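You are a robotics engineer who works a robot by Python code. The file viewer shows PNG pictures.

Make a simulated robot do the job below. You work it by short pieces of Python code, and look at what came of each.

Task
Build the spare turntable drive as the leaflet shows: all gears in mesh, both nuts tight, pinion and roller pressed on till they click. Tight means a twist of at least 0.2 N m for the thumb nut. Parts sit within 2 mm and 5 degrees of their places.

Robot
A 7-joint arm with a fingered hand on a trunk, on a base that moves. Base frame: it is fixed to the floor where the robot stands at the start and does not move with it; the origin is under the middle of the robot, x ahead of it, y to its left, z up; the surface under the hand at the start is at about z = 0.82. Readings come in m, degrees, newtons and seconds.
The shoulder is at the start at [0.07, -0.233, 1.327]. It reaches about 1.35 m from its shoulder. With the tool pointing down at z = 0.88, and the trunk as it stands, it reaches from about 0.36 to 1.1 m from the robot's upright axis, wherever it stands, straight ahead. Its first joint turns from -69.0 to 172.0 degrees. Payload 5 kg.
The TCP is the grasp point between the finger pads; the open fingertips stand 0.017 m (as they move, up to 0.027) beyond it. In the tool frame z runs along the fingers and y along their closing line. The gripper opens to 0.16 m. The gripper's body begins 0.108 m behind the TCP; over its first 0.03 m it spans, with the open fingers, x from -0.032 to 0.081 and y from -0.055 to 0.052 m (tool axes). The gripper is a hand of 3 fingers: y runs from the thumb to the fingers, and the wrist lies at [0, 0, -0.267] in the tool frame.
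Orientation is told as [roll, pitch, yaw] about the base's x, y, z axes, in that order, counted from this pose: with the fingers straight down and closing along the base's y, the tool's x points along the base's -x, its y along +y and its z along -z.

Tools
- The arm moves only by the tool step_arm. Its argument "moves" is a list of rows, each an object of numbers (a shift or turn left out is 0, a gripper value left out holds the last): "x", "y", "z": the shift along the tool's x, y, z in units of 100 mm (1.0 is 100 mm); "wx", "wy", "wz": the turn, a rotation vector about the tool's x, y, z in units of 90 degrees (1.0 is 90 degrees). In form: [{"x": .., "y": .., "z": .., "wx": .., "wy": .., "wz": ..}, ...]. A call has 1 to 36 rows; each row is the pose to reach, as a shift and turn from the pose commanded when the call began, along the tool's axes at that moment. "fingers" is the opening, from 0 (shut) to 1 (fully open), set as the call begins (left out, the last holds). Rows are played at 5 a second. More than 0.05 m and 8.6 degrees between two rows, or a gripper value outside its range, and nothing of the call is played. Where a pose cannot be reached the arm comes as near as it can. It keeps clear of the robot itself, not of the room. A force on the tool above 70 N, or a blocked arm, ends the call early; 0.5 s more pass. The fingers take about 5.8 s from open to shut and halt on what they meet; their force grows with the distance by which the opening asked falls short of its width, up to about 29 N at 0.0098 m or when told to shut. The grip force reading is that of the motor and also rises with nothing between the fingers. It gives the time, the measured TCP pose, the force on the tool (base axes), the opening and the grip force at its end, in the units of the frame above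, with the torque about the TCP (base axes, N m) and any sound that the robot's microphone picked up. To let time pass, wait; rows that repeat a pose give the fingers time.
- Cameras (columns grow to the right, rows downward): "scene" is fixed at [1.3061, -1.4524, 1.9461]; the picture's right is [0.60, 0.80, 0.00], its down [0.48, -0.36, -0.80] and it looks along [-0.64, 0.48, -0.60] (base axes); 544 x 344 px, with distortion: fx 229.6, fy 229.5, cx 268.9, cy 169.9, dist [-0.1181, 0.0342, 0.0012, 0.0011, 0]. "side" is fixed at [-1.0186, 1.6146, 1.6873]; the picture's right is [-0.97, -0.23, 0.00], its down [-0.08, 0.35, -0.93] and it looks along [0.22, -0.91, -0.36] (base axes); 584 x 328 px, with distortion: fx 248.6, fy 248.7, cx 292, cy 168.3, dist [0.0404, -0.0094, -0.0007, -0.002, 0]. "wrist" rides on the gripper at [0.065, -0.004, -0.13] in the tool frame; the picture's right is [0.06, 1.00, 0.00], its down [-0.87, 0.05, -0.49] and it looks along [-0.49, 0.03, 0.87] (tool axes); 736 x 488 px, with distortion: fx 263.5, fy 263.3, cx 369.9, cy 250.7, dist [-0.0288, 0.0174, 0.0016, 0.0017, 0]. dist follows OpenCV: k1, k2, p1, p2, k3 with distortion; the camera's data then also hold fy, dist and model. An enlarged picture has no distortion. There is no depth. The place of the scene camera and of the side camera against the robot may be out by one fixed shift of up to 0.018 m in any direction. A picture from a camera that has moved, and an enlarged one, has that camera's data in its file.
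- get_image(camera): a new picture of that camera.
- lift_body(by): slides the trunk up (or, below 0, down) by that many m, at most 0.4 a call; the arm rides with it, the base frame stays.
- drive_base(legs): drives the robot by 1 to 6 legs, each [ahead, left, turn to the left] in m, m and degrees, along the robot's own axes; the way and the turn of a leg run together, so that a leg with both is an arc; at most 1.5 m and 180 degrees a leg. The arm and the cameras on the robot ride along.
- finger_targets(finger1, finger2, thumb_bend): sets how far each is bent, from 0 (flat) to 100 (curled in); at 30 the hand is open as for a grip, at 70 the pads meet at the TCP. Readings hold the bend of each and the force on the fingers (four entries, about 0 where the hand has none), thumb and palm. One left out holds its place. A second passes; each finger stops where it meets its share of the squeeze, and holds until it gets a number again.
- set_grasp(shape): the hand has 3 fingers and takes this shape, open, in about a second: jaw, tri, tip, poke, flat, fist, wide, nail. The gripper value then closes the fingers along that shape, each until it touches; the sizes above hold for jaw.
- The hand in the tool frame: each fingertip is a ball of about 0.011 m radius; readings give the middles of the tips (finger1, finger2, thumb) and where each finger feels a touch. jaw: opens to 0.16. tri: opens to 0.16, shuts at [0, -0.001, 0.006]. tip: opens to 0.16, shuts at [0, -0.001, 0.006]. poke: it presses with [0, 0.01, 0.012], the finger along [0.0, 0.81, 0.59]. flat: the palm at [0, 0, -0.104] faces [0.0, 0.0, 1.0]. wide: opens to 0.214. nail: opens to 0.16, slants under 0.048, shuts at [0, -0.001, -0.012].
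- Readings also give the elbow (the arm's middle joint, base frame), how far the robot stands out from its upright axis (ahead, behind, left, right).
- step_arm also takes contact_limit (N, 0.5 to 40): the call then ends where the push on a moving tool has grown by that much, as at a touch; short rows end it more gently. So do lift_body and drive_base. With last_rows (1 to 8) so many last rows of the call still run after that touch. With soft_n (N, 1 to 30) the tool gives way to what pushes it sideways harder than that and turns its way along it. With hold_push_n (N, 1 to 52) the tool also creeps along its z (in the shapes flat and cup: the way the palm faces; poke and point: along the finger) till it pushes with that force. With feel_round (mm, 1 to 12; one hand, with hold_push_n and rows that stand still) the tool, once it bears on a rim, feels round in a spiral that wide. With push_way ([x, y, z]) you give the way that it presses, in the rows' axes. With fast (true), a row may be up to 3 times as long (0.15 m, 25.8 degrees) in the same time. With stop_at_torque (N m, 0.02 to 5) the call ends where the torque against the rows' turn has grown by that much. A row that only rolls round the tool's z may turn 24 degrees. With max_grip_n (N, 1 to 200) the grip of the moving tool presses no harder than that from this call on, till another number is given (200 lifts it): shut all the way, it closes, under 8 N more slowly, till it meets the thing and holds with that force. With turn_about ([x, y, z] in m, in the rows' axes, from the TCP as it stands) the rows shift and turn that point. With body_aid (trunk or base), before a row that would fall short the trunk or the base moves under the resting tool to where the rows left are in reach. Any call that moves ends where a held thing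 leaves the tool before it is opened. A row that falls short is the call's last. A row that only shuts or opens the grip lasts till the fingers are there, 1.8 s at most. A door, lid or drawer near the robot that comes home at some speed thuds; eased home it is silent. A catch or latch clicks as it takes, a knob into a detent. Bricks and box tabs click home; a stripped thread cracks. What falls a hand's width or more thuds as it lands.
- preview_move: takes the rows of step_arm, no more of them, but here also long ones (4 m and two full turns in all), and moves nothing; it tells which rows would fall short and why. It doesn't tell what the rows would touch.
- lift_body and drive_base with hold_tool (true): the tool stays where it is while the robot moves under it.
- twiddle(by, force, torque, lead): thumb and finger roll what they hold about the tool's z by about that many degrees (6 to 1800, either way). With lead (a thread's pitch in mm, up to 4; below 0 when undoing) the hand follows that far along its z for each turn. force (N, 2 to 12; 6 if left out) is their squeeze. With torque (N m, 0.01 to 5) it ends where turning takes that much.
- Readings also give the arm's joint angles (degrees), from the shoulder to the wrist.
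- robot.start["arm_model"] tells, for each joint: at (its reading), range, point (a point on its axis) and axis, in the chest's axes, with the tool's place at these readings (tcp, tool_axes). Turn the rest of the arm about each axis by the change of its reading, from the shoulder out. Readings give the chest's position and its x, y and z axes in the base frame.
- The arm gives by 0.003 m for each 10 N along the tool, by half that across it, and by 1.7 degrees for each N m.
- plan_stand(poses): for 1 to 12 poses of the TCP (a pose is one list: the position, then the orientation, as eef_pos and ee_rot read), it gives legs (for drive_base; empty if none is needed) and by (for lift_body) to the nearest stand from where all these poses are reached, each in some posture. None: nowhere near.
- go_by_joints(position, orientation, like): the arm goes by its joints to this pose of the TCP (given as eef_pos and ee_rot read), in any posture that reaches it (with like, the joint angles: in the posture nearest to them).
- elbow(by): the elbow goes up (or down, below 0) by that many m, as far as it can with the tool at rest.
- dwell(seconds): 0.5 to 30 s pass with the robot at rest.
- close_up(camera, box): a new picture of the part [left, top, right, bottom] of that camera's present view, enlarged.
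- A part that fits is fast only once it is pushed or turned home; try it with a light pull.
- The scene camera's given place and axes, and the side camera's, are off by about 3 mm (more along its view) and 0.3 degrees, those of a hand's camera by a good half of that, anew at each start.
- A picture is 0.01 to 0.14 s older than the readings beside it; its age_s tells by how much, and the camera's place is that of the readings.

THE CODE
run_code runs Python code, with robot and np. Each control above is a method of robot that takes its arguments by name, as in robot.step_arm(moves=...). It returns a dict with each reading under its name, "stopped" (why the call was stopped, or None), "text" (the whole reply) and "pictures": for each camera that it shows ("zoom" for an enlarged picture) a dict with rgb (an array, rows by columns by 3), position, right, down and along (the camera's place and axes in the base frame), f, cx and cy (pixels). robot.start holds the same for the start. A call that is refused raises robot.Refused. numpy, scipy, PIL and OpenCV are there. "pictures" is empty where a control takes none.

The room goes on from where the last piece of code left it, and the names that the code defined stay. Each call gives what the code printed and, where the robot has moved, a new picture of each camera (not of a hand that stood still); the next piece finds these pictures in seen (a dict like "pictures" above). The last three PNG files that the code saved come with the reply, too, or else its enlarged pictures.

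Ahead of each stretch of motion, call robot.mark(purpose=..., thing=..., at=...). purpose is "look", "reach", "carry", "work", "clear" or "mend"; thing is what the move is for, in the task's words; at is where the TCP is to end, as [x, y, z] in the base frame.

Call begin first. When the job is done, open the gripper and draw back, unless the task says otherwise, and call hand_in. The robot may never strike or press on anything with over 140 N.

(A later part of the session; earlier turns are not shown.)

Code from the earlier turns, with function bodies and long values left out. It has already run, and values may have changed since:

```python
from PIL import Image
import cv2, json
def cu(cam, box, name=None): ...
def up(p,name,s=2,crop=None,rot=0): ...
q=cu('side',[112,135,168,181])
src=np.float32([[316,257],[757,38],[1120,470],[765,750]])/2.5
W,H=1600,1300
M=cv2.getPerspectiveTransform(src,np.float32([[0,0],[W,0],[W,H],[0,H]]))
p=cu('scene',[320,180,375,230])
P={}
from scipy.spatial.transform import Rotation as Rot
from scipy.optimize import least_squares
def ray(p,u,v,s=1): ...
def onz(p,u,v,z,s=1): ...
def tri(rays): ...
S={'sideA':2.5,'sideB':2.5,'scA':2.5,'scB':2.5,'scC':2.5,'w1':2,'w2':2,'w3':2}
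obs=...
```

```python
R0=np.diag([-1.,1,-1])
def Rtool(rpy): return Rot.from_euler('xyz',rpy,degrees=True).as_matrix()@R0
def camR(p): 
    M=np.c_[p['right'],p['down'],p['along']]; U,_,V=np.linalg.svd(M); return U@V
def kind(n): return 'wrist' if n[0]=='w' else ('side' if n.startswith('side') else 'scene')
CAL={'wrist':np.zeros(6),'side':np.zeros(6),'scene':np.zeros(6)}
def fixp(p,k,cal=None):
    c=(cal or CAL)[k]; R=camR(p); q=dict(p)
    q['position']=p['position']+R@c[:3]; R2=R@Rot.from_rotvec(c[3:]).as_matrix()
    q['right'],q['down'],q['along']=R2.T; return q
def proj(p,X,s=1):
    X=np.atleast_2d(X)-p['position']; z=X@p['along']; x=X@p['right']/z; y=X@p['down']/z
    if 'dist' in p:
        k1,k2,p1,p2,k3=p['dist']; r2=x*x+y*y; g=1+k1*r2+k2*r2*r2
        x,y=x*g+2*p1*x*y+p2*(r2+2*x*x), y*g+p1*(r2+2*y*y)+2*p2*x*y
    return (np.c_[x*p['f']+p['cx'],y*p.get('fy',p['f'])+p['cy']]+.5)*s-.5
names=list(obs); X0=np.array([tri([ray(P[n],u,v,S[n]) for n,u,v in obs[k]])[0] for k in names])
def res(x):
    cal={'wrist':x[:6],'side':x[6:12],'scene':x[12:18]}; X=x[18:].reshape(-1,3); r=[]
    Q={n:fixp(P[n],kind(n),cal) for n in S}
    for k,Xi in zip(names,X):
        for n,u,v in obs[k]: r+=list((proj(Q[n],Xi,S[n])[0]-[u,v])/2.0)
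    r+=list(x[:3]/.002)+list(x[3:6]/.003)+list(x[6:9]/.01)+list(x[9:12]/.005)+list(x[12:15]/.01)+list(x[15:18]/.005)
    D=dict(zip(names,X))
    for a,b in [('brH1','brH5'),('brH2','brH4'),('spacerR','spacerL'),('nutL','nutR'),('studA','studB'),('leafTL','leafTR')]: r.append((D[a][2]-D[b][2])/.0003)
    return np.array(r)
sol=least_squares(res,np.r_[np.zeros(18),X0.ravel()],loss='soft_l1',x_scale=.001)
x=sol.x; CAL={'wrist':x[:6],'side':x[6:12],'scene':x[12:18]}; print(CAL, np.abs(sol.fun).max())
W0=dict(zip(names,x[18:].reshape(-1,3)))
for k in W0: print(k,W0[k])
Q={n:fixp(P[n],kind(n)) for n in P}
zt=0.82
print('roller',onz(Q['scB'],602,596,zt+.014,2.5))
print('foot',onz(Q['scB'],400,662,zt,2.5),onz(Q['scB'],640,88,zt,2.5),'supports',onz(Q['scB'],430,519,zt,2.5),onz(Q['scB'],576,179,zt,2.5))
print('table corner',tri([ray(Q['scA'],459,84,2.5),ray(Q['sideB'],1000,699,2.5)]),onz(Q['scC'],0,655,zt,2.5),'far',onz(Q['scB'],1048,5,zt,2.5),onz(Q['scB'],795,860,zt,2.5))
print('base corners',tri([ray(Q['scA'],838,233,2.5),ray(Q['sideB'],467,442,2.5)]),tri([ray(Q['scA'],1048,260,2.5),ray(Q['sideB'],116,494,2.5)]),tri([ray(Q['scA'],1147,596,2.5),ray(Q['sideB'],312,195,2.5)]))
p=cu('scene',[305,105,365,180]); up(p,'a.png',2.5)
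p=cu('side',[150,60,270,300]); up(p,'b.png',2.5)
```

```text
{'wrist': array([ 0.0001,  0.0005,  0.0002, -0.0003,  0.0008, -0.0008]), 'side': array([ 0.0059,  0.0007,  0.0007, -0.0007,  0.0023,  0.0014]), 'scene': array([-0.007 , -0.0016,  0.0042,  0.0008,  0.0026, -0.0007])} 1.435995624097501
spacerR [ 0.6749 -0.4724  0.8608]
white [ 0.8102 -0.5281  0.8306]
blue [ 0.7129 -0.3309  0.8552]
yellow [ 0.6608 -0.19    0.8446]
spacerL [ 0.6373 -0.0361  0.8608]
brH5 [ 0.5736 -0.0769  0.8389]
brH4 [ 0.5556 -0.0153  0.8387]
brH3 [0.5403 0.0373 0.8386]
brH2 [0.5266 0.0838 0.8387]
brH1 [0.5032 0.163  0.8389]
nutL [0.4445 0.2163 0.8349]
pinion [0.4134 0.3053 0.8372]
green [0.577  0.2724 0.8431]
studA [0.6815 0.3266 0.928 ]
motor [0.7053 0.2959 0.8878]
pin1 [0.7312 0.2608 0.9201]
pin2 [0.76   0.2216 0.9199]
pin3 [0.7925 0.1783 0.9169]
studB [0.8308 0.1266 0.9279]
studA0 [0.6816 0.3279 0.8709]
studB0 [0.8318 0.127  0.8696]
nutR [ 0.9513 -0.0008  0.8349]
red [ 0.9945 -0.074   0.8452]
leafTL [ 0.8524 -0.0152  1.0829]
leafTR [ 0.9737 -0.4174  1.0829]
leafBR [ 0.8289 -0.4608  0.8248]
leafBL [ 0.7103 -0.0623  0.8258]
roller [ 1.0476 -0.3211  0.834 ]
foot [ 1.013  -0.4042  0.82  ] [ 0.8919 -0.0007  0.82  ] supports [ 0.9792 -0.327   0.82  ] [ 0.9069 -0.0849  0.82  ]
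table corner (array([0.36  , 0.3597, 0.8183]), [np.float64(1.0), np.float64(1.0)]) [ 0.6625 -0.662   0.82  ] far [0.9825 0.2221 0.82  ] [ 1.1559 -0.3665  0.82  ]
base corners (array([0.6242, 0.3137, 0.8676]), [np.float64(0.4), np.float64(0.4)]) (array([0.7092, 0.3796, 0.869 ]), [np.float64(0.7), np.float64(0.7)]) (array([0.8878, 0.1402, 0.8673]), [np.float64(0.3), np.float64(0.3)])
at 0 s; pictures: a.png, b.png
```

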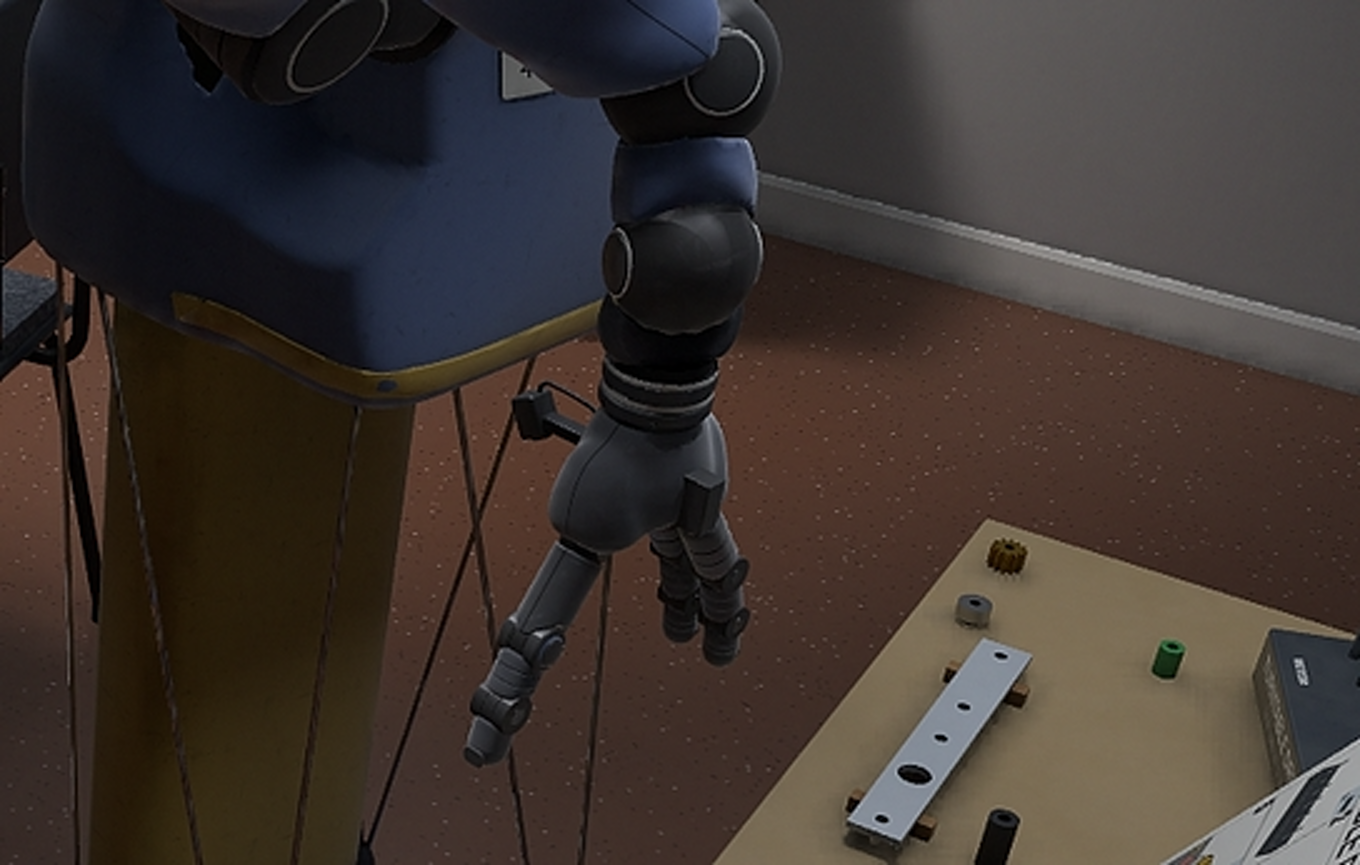

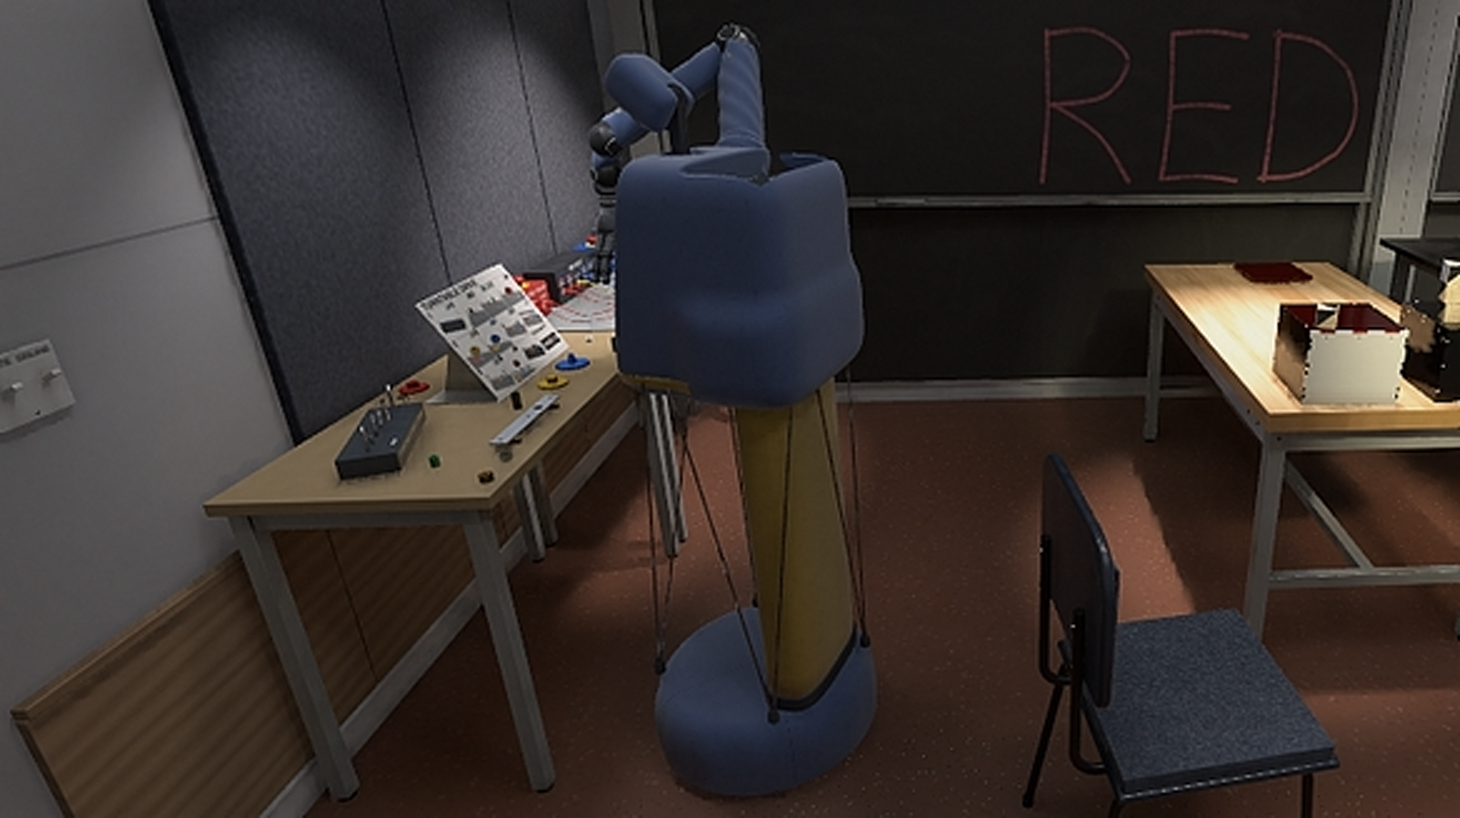

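```python
AM=robot.start['arm_model']; 
def fk(q,cpos,cR):
    T=np.eye(4); pts=[]
    for i in range(7):
        pt=np.array(AM['point'][i]); ax=np.array(AM['axis'][i]); ax=ax/np.linalg.norm(ax)
        pts.append((T@np.r_[pt,1])[:3])
        R=Rot.from_rotvec(ax*np.radians(q[i]-AM['at'][i])).as_matrix(); M=np.eye(4);M[:3,:3]=R;M[:3,3]=pt-R@pt; T=T@M
    pts.append((T@np.r_[AM['tcp'],1])[:3]); Rt=T[:3,:3]@np.array(AM['tool_axes']).T
    return np.array(pts)@cR.T+cpos, cR@Rt
rng=np.array(AM['range'])
def ik(pos,yaw,cpos,cR,q0):
    Rg=Rtool([0,0,yaw])
    def f(q):
        p,R=fk(q,cpos,cR); return np.r_[(p[-1]-pos)*1000,Rot.from_matrix(R@Rg.T).as_rotvec()*300,(q-q0)[:6]*0.01]
    s=least_squares(f,np.clip(q0,rng[:,0]+1,rng[:,1]-1),bounds=(rng[:,0],rng[:,1])); return s.x,np.linalg.norm(s.fun[:6])
TG={'pinion':[.413,.305,.845],'white':[.81,-.528,.84],'studA':[.68,.327,.93],'studB':[.83,.127,.91],'red':[.9945,-.074,.85],'nutR':[.951,0,.842],'roller':[1.048,-.321,.845],'rollerUp':[1.048,-.321,1.0]}
edge=np.linspace(W0['leafTL'],W0['leafTR'],30)
for bx,by,h in [(0,0,0),(.1,0,15),(.12,-.08,20),(.12,-.08,30)]:
    print(bx,by,h); cR=Rot.from_euler('z',h,degrees=True).as_matrix(); cp=np.array([bx,by,1.326])
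    for k,t in TG.items():
        q0=np.array(AM['at']);q0[6]=-50
        q,e=ik(np.array(t),127,cp,cR,q0); p,_=fk(q,cp,cR)
        seg=np.vstack([np.linspace(p[i],p[i+1],20) for i in (3,4,5,6)])
        print('  ',k,q.round(),round(e,1),'elbow',p[3].round(2),'clear',np.linalg.norm(seg[:,None]-edge,axis=2).min().round(3))
print(robot.plan_stand(poses=[t+[0,0,127] for t in TG.values()])['text'])
```

```text
0 0 0
   pinion [-66. 147.  54. 141. -28.  -4. -29.] 340.4 elbow [ 0.52 -0.51  1.51] clear 0.397
   white [-65. 141.  20.  86. -38.  23. -82.] 0.0 elbow [ 0.48 -0.57  1.49] clear 0.197
   studA [-66. 147.  60. 124. -32.   3. -36.] 330.1 elbow [ 0.52 -0.5   1.51] clear 0.233
   studB [-66. 147.  54. 112. -36.   6. -48.] 229.5 elbow [ 0.52 -0.51  1.51] clear 0.115
   red [-66. 147.  42.  97. -32.  10. -62.] 207.2 elbow [ 0.52 -0.51  1.5 ] clear 0.056
   nutR [-66. 147.  44. 102. -31.   8. -57.] 227.8 elbow [ 0.52 -0.51  1.5 ] clear 0.078
   roller [-66. 147.  31.  82. -31.  19. -72.] 148.6 elbow [ 0.52 -0.52  1.5 ] clear 0.048
   rollerUp [-66. 147.  45.  75. -51.  24. -81.] 96.1 elbow [ 0.52 -0.51  1.5 ] clear 0.021
0.1 0 15
   pinion [-66. 147.  52. 143. -31.  -6. -13.] 277.2 elbow [ 0.73 -0.36  1.51] clear 0.32
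   white [-38. 113.  -1. 105. -47.   9. -86.] 0.0 elbow [ 0.51 -0.66  1.48] clear 0.197
   studA [-66. 147.  59. 125. -40.   4. -22.] 207.5 elbow [ 0.73 -0.35  1.51] clear 0.211
   studB [-66. 147.  51. 113. -48.   7. -35.] 83.4 elbow [ 0.73 -0.36  1.51] clear 0.072
   red [-66. 147.  33.  95. -41.  16. -52.] 38.2 elbow [ 0.73 -0.36  1.5 ] clear 0.087
   nutR [-66. 147.  37. 101. -40.  11. -47.] 63.9 elbow [ 0.73 -0.36  1.5 ] clear 0.052
   roller [-66. 142.  20.  80. -37.  27. -69.] 0.0 elbow [ 0.72 -0.42  1.48] clear 0.099
   rollerUp [-53. 141.  18.  84. -46.  33. -72.] 0.0 elbow [ 0.67 -0.43  1.57] clear 0.099
0.12 -0.08 20
   pinion [-66. 147.  53. 141. -30.  -5.  -9.] 308.8 elbow [ 0.78 -0.38  1.51] clear 0.293
   white [-29. 112. -10. 113. -46.   4. -78.] 0.0 elbow [ 0.56 -0.72  1.49] clear 0.197
   studA [-66. 147.  59. 124. -38.   4. -17.] 228.1 elbow [ 0.78 -0.38  1.51] clear 0.188
   studB [-66. 147.  51. 114. -47.   7. -29.] 93.9 elbow [ 0.78 -0.38  1.51] clear 0.059
   red [-66. 147.  34.  97. -42.  14. -46.] 31.7 elbow [ 0.78 -0.39  1.5 ] clear 0.095
   nutR [-66. 147.  37. 103. -41.  10. -41.] 63.1 elbow [ 0.78 -0.38  1.5 ] clear 0.059
   roller [-63. 139.  19.  88. -38.  22. -63.] 0.0 elbow [ 0.76 -0.47  1.49] clear 0.099
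   rollerUp [-49. 139.  18.  91. -47.  29. -65.] 0.0 elbow [ 0.71 -0.49  1.59] clear 0.099
0.12 -0.08 30
   pinion [-66. 147.  51. 139. -32.  -5.  -1.] 251.3 elbow [ 0.82 -0.26  1.51] clear 0.3
   white [-15. 120. -41. 116. -27.   6. -75.] 0.0 elbow [ 0.62 -0.63  1.57] clear 0.197
   studA [-66. 147.  57. 121. -44.   5. -11.] 150.8 elbow [ 0.82 -0.26  1.51] clear 0.239
   studB [-66. 147.  47. 111. -54.   9. -23.] 17.4 elbow [ 0.82 -0.26  1.5 ] clear 0.127
   red [-61. 143.  22.  98. -38.  16. -42.] 0.0 elbow [ 0.81 -0.32  1.52] clear 0.119
   nutR [-64. 147.  27. 101. -39.  14. -35.] 0.0 elbow [ 0.82 -0.27  1.51] clear 0.099
   roller [-55. 126.  12.  92. -41.  18. -65.] 0.0 elbow [ 0.77 -0.49  1.49] clear 0.099
   rollerUp [-38. 126.   8.  95. -52.  25. -68.] 0.0 elbow [ 0.72 -0.51  1.57] clear 0.099
legs: [[0.15, 0.075, 0.0]]
by: 0.0
at 0 s; pictures: scene, wrist, side
```

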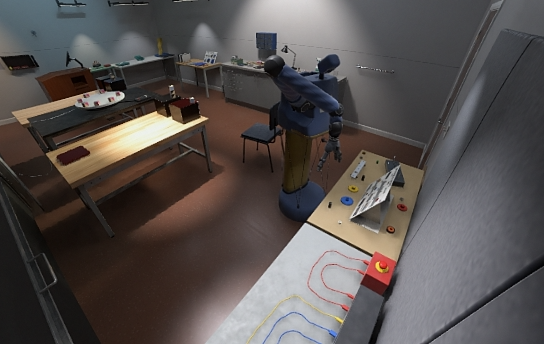

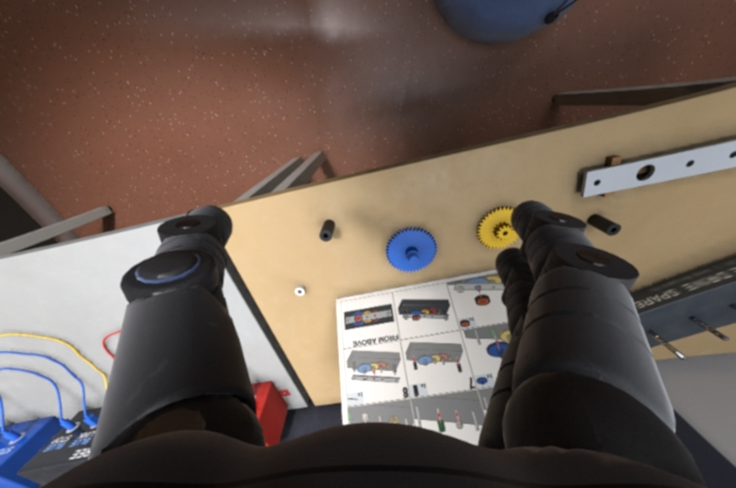

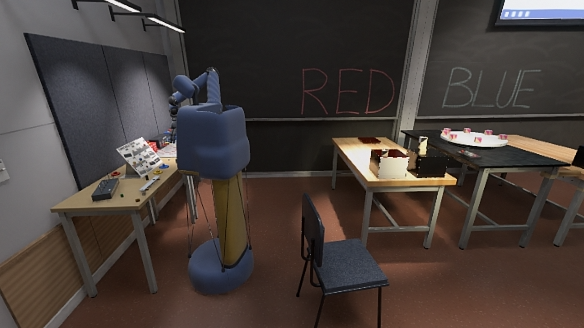

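```python
import time
AP=np.array(AM['point']);AA=np.array(AM['axis']);AA/=np.linalg.norm(AA,axis=1)[:,None];AT=np.array(AM['at'])
KK=[np.array([[0,-a[2],a[1]],[a[2],0,-a[0]],[-a[1],a[0],0]]) for a in AA];K2=[k@k for k in KK]
def fkJ(q):
    R=np.eye(3);t=np.zeros(3);pts=[];axs=[]
    for i in range(7):
        pts.append(R@AP[i]+t);axs.append(R@AA[i]);a=np.radians(q[i]-AT[i])
        Ri=np.eye(3)+np.sin(a)*KK[i]+(1-np.cos(a))*K2[i]; t=t+R@(AP[i]-Ri@AP[i]);R=R@Ri
    p=R@np.array(AM['tcp'])+t;pts=np.array(pts);axs=np.array(axs)
    return p,R@np.array(AM['tool_axes']).T,np.vstack([np.cross(axs,p-pts).T,axs.T]),pts
def ik2(pos,yaw,cp,cR,q0):
    g=cR.T@(pos-cp);Rg=cR.T@Rtool([0,0,yaw]);q=q0.copy()
    for it in range(45):
        p,R,J,pts=fkJ(q);e=np.r_[g-p,Rot.from_matrix(Rg@R.T).as_rotvec()]
        Ji=J.T@np.linalg.inv(J@J.T+1e-4*np.eye(6))
        gr=(np.exp(-(q-rng[:,0])/12)-np.exp(-(rng[:,1]-q)/12))*(25 if it<38 else 0)
        d=np.degrees(Ji@e)+(np.eye(7)-Ji@J)@gr; q=q+d*min(1,12/np.abs(d).max())
    return q,np.linalg.norm(e),min((q-rng[:,0]).min(),(rng[:,1]-q).min()),pts@cR.T+cp
out=[];t0=time.time()
for d in (0,.08):
  for s in (0,.15,.3):
    for h in (45,60,75,90):
        b=d*np.array([.959,.284])+s*np.array([-.284,.959]);cR=Rot.from_euler('z',h,degrees=True).as_matrix(); cp=np.r_[b,1.326]
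        q0=AT.copy();q0[6]=0
        ms=[ik2(np.array(t),127,cp,cR,q0) for t in TG.values()]
        print(b.round(2),h,[int(m[2]) if m[1]<.003 else None for m in ms])
print(time.time()-t0)
```

```text
[0. 0.] 45 [-10, 30, 1, 15, 15, 12, 25, 28]
[0. 0.] 60 [0, 25, 17, 30, 38, 37, 38, 28]
[0. 0.] 75 [0, 12, 19, 27, 31, 32, 32, 21]
[0. 0.] 90 [-4, -2, 16, 18, 24, 24, 16, 12]
[-0.04  0.14] 45 [-1, 35, 13, 27, 20, 19, 16, 31]
[-0.04  0.14] 60 [-3, 22, 19, 32, 38, 37, 43, 33]
[-0.04  0.14] 75 [-7, 9, 15, 23, 31, 30, 14, 27]
[-0.04  0.14] 90 [-9, -3, 14, 14, 20, 23, -3, 11]
[-0.09  0.29] 45 [-2, 45, 23, 32, 19, 25, -25, 15]
[-0.09  0.29] 60 [-6, 0, 19, 29, 40, 38, None, 26]
[-0.09  0.29] 75 [-7, -34, 17, 19, 31, 31, None, None]
[-0.09  0.29] 90 [-6, None, 10, 16, 16, 17, None, None]
[0.08 0.02] 45 [-19, 26, 1, 18, 24, 18, 39, 28]
[0.08 0.02] 60 [-6, 22, 16, 20, 35, 35, 33, 23]
[0.08 0.02] 75 [-5, 7, 10, 17, 26, 28, 26, 14]
[0.08 0.02] 90 [-9, -6, 6, 14, 21, 21, 11, 8]
[0.03 0.17] 45 [-6, 31, 14, 26, 37, 34, 40, 30]
[0.03 0.17] 60 [-9, 18, 9, 22, 33, 33, 37, 26]
[0.03 0.17] 75 [-13, 4, 6, 19, 26, 25, 18, 19]
[0.03 0.17] 90 [-15, -8, 4, 13, 17, 21, 10, 8]
[-0.01  0.31] 45 [-10, 37, 13, 31, 39, 38, 17, 36]
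[-0.01  0.31] 60 [-13, 11, 9, 25, 34, 33, 27, 36]
[-0.01  0.31] 75 [-13, -12, 7, 15, 28, 26, -19, 7]
[-0.01  0.31] 90 [-12, None, 8, 17, 10, 13, None, None]
1.7736716270446777
at 0 s; pictures: none, as the robot has not moved
```

```python
TG['pinionUp']=[.413,.305,.98];TG['nutL']=[.4445,.216,.84];TG['nutLUp']=[.4445,.216,.98];TG['bridgeUp']=[.54,.04,.98];TG['whiteUp']=[.81,-.528,.95];TG['studAUp']=[.68,.327,1.0]
out=[]
for dz in (0,.1,.2):
 for d in (-.08,0,.08):
  for s in (-.2,-.1,0,.1):
    for h in (50,58,66,74,82):
        b=d*np.array([.959,.284])+s*np.array([-.284,.959]);cR=Rot.from_euler('z',h,degrees=True).as_matrix(); cp=np.r_[b,1.326+dz]
        q0=AT.copy();q0[6]=0
        ms=[ik2(np.array(t),127,cp,cR,q0) for t in TG.values()]
        l=[int(m[2]) if m[1]<.003 else -99 for m in ms]
        out.append((min(l),dz,b.round(2),h,l,ms))
out.sort(key=lambda a:-a[0])
print(list(TG))
for o in out[:14]: print(o[:5])
for k,m in zip(TG,out[0][5]): print(k,m[0].round(),m[3][3].round(2),m[3][4].round(2))
```

```text
['pinion', 'white', 'studA', 'studB', 'red', 'nutR', 'roller', 'rollerUp', 'pinionUp', 'nutL', 'nutLUp', 'bridgeUp', 'whiteUp', 'studAUp']
(1, 0, array([-0.02, -0.21]), 74, [2, 22, 15, 31, 39, 37, 35, 25, 8, 6, 10, 1, 11, 16])
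(1, 0, array([-0.08, -0.02]), 58, [1, 29, 14, 28, 28, 24, 39, 32, 8, 6, 2, 1, 20, 15])
(1, 0, array([-0.11,  0.07]), 50, [2, 36, 13, 23, 13, 14, 6, 29, 5, 7, 1, 4, 28, 14])
(0, 0, array([-0.02, -0.21]), 82, [7, 18, 24, 33, 35, 37, 32, 21, 15, 12, 7, 0, 15, 23])
(0, 0, array([-0.05, -0.12]), 66, [1, 24, 14, 30, 37, 35, 40, 29, 8, 5, 5, 0, 14, 15])
(0, 0, array([-0.08, -0.02]), 66, [6, 26, 22, 33, 40, 38, 42, 31, 5, 5, 0, 0, 17, 22])
(0, 0.1, array([-0.05, -0.12]), 82, [0, 10, 26, 38, 41, 42, 28, 29, 9, 4, 3, 1, 12, 31])
(0, 0.1, array([-0.08, -0.02]), 74, [0, 12, 24, 39, 44, 44, 38, 35, 5, 4, 0, 2, 18, 30])
(0, 0.1, array([-0.11,  0.07]), 66, [0, 9, 22, 39, 42, 40, 37, 43, 2, 5, 0, 4, 21, 30])
(-1, 0, array([-0.05, -0.12]), 74, [6, 22, 23, 33, 37, 38, 36, 26, 9, 8, 2, -1, 13, 22])
(-1, 0.1, array([-0.08, -0.02]), 82, [5, 7, 31, 34, 41, 40, 4, 27, 2, 8, -1, 2, 8, 28])
(-2, 0, array([-0.05, -0.12]), 82, [11, 12, 30, 31, 33, 34, 33, 22, 6, 5, 0, -2, 12, 27])
(-2, 0, array([-0.11,  0.07]), 58, [7, 33, 21, 32, 35, 34, 29, 36, 1, 4, -2, 2, 24, 21])
(-2, 0.1, array([-0.02, -0.21]), 82, [-2, 10, 13, 37, 43, 45, 41, 28, 11, 0, 10, 3, 19, 22])
pinion [-64. 143.  33. 120. -45.   0.  20.] [0.64 0.11 1.51] [0.41 0.31 1.21]
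white [  22.  125. -112.  106.   -3.   16.  -66.] [ 0.64 -0.46  1.59] [ 0.79 -0.52  1.2 ]
studA [-51. 131.  21. 102. -49.  17.  -9.] [ 0.7  -0.02  1.54] [0.66 0.31 1.29]
studB [-29. 116.  -5. 103. -50.  15. -30.] [ 0.74 -0.21  1.52] [0.81 0.12 1.27]
red [ -8. 108. -38.  87. -45.  20. -53.] [ 0.75 -0.31  1.48] [ 0.96 -0.07  1.21]
nutR [-19. 108. -23.  91. -47.  16. -46.] [ 0.76 -0.28  1.47] [0.92 0.   1.2 ]
roller [ 15. 111. -78.  80. -31.  29. -64.] [ 0.72 -0.4   1.49] [ 1.01 -0.3   1.19]
rollerUp [ 19. 121. -72.  84. -42.  35. -69.] [ 0.67 -0.42  1.58] [ 1.   -0.29  1.34]
pinionUp [-53. 139.  39. 125. -55.  10.  21.] [0.66 0.04 1.57] [0.4  0.29 1.34]
nutL [-60. 137.  25. 128. -43.  -6.  17.] [0.68 0.05 1.51] [0.45 0.22 1.2 ]
nutLUp [-45. 132.  30. 133. -55.   6.  19.] [ 0.69 -0.04  1.58] [0.44 0.21 1.34]
bridgeUp [-12. 119.  -9. 143. -54.   2.   1.] [ 0.71 -0.26  1.59] [0.54 0.04 1.34]
whiteUp [  20.  135. -107.  110.   -9.   22.  -68.] [ 0.58 -0.46  1.68] [ 0.78 -0.51  1.3 ]
studAUp [-45. 130.  22. 103. -54.  21. -10.] [ 0.7  -0.05  1.57] [0.65 0.31 1.35]
at 0 s; pictures: none, as the robot has not moved
```

```python
TG={'pinion':[.413,.305,.845],'pinionUp':[.413,.305,.93],'nutL':[.4445,.216,.84],'nutLUp':[.4445,.216,.91],'bridgeUp':[.54,.04,.92],'green':[.577,.272,.845],'white':[.81,-.528,.84],'whiteUp':[.81,-.528,.92],'spRUp':[.675,-.472,.93],'yelUp':[.66,-.19,.95],'via':[.68,-.07,.99],'studA':[.68,.327,.9],'red':[.9945,-.074,.85],'roller':[1.048,-.321,.845],'rollerUp':[1.048,-.321,.95]}
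out=[]
for dz in (0,):
 for bx in (-.16,-.13,-.1,-.07,-.04,-.01):
  for by in (-.24,-.18,-.12,-.06,0):
    for h in (62,68,74,80,86):
        cR=Rot.from_euler('z',h,degrees=True).as_matrix(); cp=np.r_[bx,by,1.326+dz]
        q0=AT.copy();q0[6]=0
        ms=[ik2(np.array(t),127,cp,cR,q0) for t in TG.values()]
        l=[int(m[2]) if m[1]<.003 else -99 for m in ms]
        out.append((min(l),dz,(bx,by),h,l,ms))
out.sort(key=lambda a:-a[0])
print(list(TG))
for o in out[:14]: print(o[:5])
for k,m in zip(TG,out[0][5]): print(k,m[0].round(),m[3][3].round(2),m[3][4].round(2))
```

```text
['pinion', 'pinionUp', 'nutL', 'nutLUp', 'bridgeUp', 'green', 'white', 'whiteUp', 'spRUp', 'yelUp', 'via', 'studA', 'red', 'roller', 'rollerUp']
(14, 0, (-0.16, -0.18), 80, [14, 22, 20, 17, 14, 23, 22, 17, 14, 14, 20, 22, 40, 45, 39])
(13, 0, (-0.16, -0.24), 86, [16, 25, 23, 20, 16, 26, 18, 15, 16, 13, 19, 24, 43, 36, 37])
(12, 0, (-0.16, -0.12), 74, [12, 18, 17, 14, 12, 20, 27, 20, 14, 16, 21, 20, 38, 42, 40])
(12, 0, (-0.13, -0.24), 86, [15, 23, 21, 18, 13, 26, 17, 15, 17, 12, 18, 25, 41, 39, 33])
(11, 0, (-0.16, -0.12), 80, [19, 16, 15, 12, 11, 32, 18, 16, 15, 11, 16, 30, 42, 36, 39])
(11, 0, (-0.13, -0.18), 80, [13, 20, 17, 14, 11, 22, 21, 16, 15, 13, 19, 22, 41, 42, 35])
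(10, 0, (-0.16, -0.24), 80, [10, 18, 17, 22, 17, 16, 25, 18, 13, 18, 23, 14, 38, 46, 39])
(10, 0, (-0.16, -0.18), 86, [22, 20, 18, 15, 13, 35, 16, 14, 16, 10, 15, 32, 41, 22, 36])
(10, 0, (-0.16, -0.06), 68, [10, 15, 14, 11, 11, 18, 30, 23, 14, 18, 22, 18, 31, 33, 41])
(10, 0, (-0.1, -0.24), 86, [13, 22, 18, 15, 10, 25, 16, 15, 18, 11, 17, 25, 39, 37, 30])
(9, 0, (-0.16, -0.06), 74, [16, 13, 12, 9, 10, 29, 20, 20, 15, 13, 18, 28, 41, 39, 41])
(9, 0, (-0.13, -0.24), 80, [9, 17, 16, 20, 14, 15, 24, 17, 13, 17, 23, 15, 39, 43, 35])
(9, 0, (-0.13, -0.18), 86, [20, 18, 15, 12, 10, 32, 14, 13, 16, 9, 14, 32, 39, 27, 32])
(9, 0, (-0.13, -0.12), 74, [10, 16, 14, 11, 9, 19, 25, 18, 14, 15, 20, 20, 40, 44, 37])
pinion [-52. 126.  15. 119. -43.   2.   3.] [0.56 0.05 1.51] [0.41 0.3  1.21]
pinionUp [-41. 124.  16. 121. -51.   7.   4.] [0.57 0.   1.55] [0.4  0.3  1.29]
nutL [-42. 116.   5. 124. -47.  -3.  -3.] [ 0.6  -0.05  1.49] [0.45 0.22 1.2 ]
nutLUp [-30. 117.   1. 127. -52.   2.  -2.] [ 0.59 -0.09  1.53] [0.44 0.21 1.27]
bridgeUp [ 15. 117. -50. 130. -48.   2. -22.] [ 0.57 -0.28  1.56] [0.54 0.04 1.28]
green [-43. 117.   4. 107. -46.   8. -16.] [ 0.6  -0.04  1.49] [0.56 0.27 1.2 ]
white [  42.  123. -125.   84.  -14.   30.  -73.] [ 0.52 -0.44  1.52] [ 0.77 -0.5   1.19]
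whiteUp [  37.  129. -117.   86.  -18.   34.  -75.] [ 0.49 -0.44  1.58] [ 0.77 -0.5   1.27]
spRUp [  16.  132. -117.  109.    5.   22.  -63.] [ 0.49 -0.34  1.66] [ 0.64 -0.46  1.28]
yelUp [ 35. 132. -84. 120. -40.  12. -51.] [ 0.47 -0.43  1.62] [ 0.64 -0.19  1.31]
via [ 30. 127. -67. 117. -50.  15. -43.] [ 0.51 -0.38  1.6 ] [ 0.66 -0.07  1.35]
studA [-44. 121.   5.  92. -47.  21. -23.] [ 0.59 -0.01  1.51] [0.65 0.32 1.25]
red [ -9. 103. -46.  62. -43.  35. -64.] [ 0.63 -0.21  1.42] [ 0.95 -0.05  1.19]
roller [ 20. 101. -95.  48. -24.  50. -67.] [ 0.62 -0.28  1.39] [ 0.99 -0.29  1.17]
rollerUp [ 17. 108. -87.  51. -34.  52. -74.] [ 0.61 -0.29  1.46] [ 0.99 -0.28  1.27]
at 0 s; pictures: none, as the robot has not moved
```

```python
L=robot.start
def show(r,keys=('time','eef_pos','ee_rot','contact_force','wrist_torque','opening','gripper_force','bend','finger forces','fingertips','joint angles')):
    print(' | '.join(f"{k}={np.array(r[k]).tolist()}" for k in keys if k in r),'| stopped=',r['stopped'])
    known=set(robot.start.keys())
    ex={k:v for k,v in r.items() if k not in known}
    if ex: print('   extra',ex)
th=np.radians(78);V=np.array([[np.sin(th),-(1-np.cos(th))],[1-np.cos(th),np.sin(th)]])/th
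al=np.linalg.solve(V,[-.107,-.156]);print(al)
robot.mark(purpose='reach',thing='pinion',at=[0.413,0.305,0.845])
L=robot.drive_base(legs=[[float(al[0]),float(al[1]),78]]);print(L['text'])
```

```text
[-0.1961 -0.0583]
time: 3.7
eef_pos: [0.4179, 0.2974, 1.0917]
ee_rot: [0.1, 0.1, 77.0]
contact_force: [-0.2, -0.1, 0.0]
wrist_torque: [0.02, -0.01, 0.03]
opening: 0.16
gripper_force: 0.0
shape: jaw
bend: [30.0, 30.0, 30.0]
finger forces: [0.0, 0.2, 0.0, 0.0, 0.0, 0.1]
fingertips: [[0.0159, 0.0901, 0.0059], [-0.0152, 0.0904, 0.0055], [-0.0005, -0.0924, 0.0046]]
joint angles: [-23.3, 133.2, 15.9, 130.4, -53.6, 20.5, 62.3]
elbow: [0.5682, -0.0449, 1.6715]
trunk travel left (down, up): [-0.717, 0.223]
robot x, y, heading: [-0.1053, -0.1557, 77.1]
stands out: [0.62, 0.28, 0.28, 0.744]
chest position: [-0.1018, -0.153, 1.327]
chest axes: [[0.2242, 0.9745, -0.003], [-0.9745, 0.2242, 0.0049], [0.0055, 0.0018, 1.0]]
at 4 s; pictures: scene, wrist, side
```

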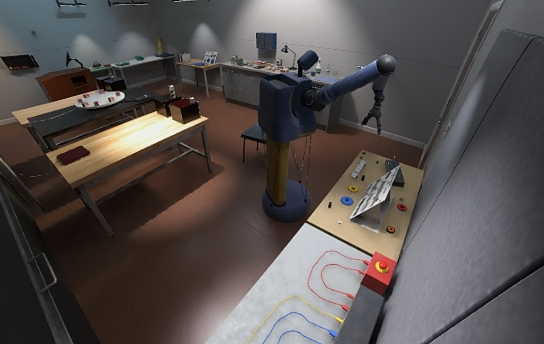

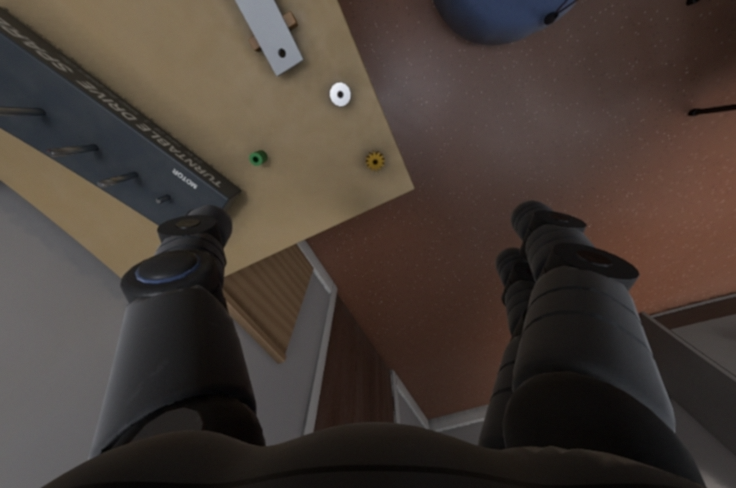

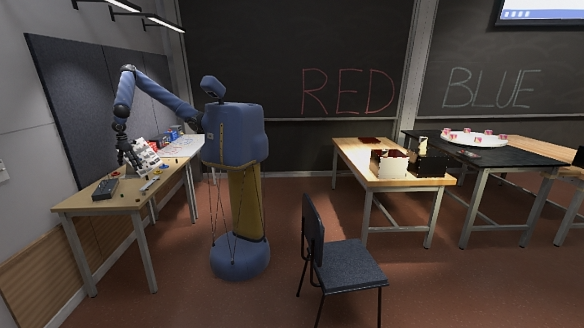

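```python
P['w4']=cu('wrist',[240,40,420,180]); up(P['w4'],'a.png',2)
P['w5']=cu('wrist',[0,95,180,215]); up(P['w5'],'b.png',2)
P['w6']=cu('wrist',[315,120,435,200]); up(P['w6'],'c.png',6,crop=[268,150,468,340])
for n in ('w4','w5','w6'):
    S[n]=2; print(n,{a:b for a,b in P[n].items() if a!='rgb'})
for k in ('pinion','nutL','green','brH1'): print(k,proj(fixp(P['w4'],'wrist'),W0[k],2))
for k in ('motor','pin1','pin2'): print(k,proj(fixp(P['w5'],'wrist'),W0[k],2))
```

```text
w4 {'position': array([0.4081, 0.2325, 1.222 ]), 'right': array([-0.9868,  0.1616,  0.0026]), 'down': array([0.1424, 0.8615, 0.4875]), 'along': array([ 0.0765,  0.4814, -0.8732]), 'f': 891.7, 'cx': 506.7, 'cy': 726.5, 'age_s': 0.026}
w5 {'position': array([0.4081, 0.2325, 1.222 ]), 'right': array([-0.9868,  0.1616,  0.0026]), 'down': array([0.1424, 0.8615, 0.4875]), 'along': array([ 0.0765,  0.4814, -0.8732]), 'f': 1047.6, 'cx': 1483.7, 'cy': 630.9, 'age_s': 0.026}
w6 {'position': array([0.4081, 0.2325, 1.222 ]), 'right': array([-0.9868,  0.1616,  0.0026]), 'down': array([0.1424, 0.8615, 0.4875]), 'along': array([ 0.0765,  0.4814, -0.8732]), 'f': 1577.3, 'cx': 338.1, 'cy': 790.8, 'age_s': 0.026}
pinion [[1038.6321  854.7944]]
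nutL [[800.4967 391.8165]]
green [[219.5849 829.0292]]
brH1 [[398.7129 100.2766]]
motor [[1239.6208  856.2767]]
pin1 [[775.4936 722.9323]]
pin2 [[393.6288 472.5056]]
at 4 s; pictures: a.png, b.png, c.png
```

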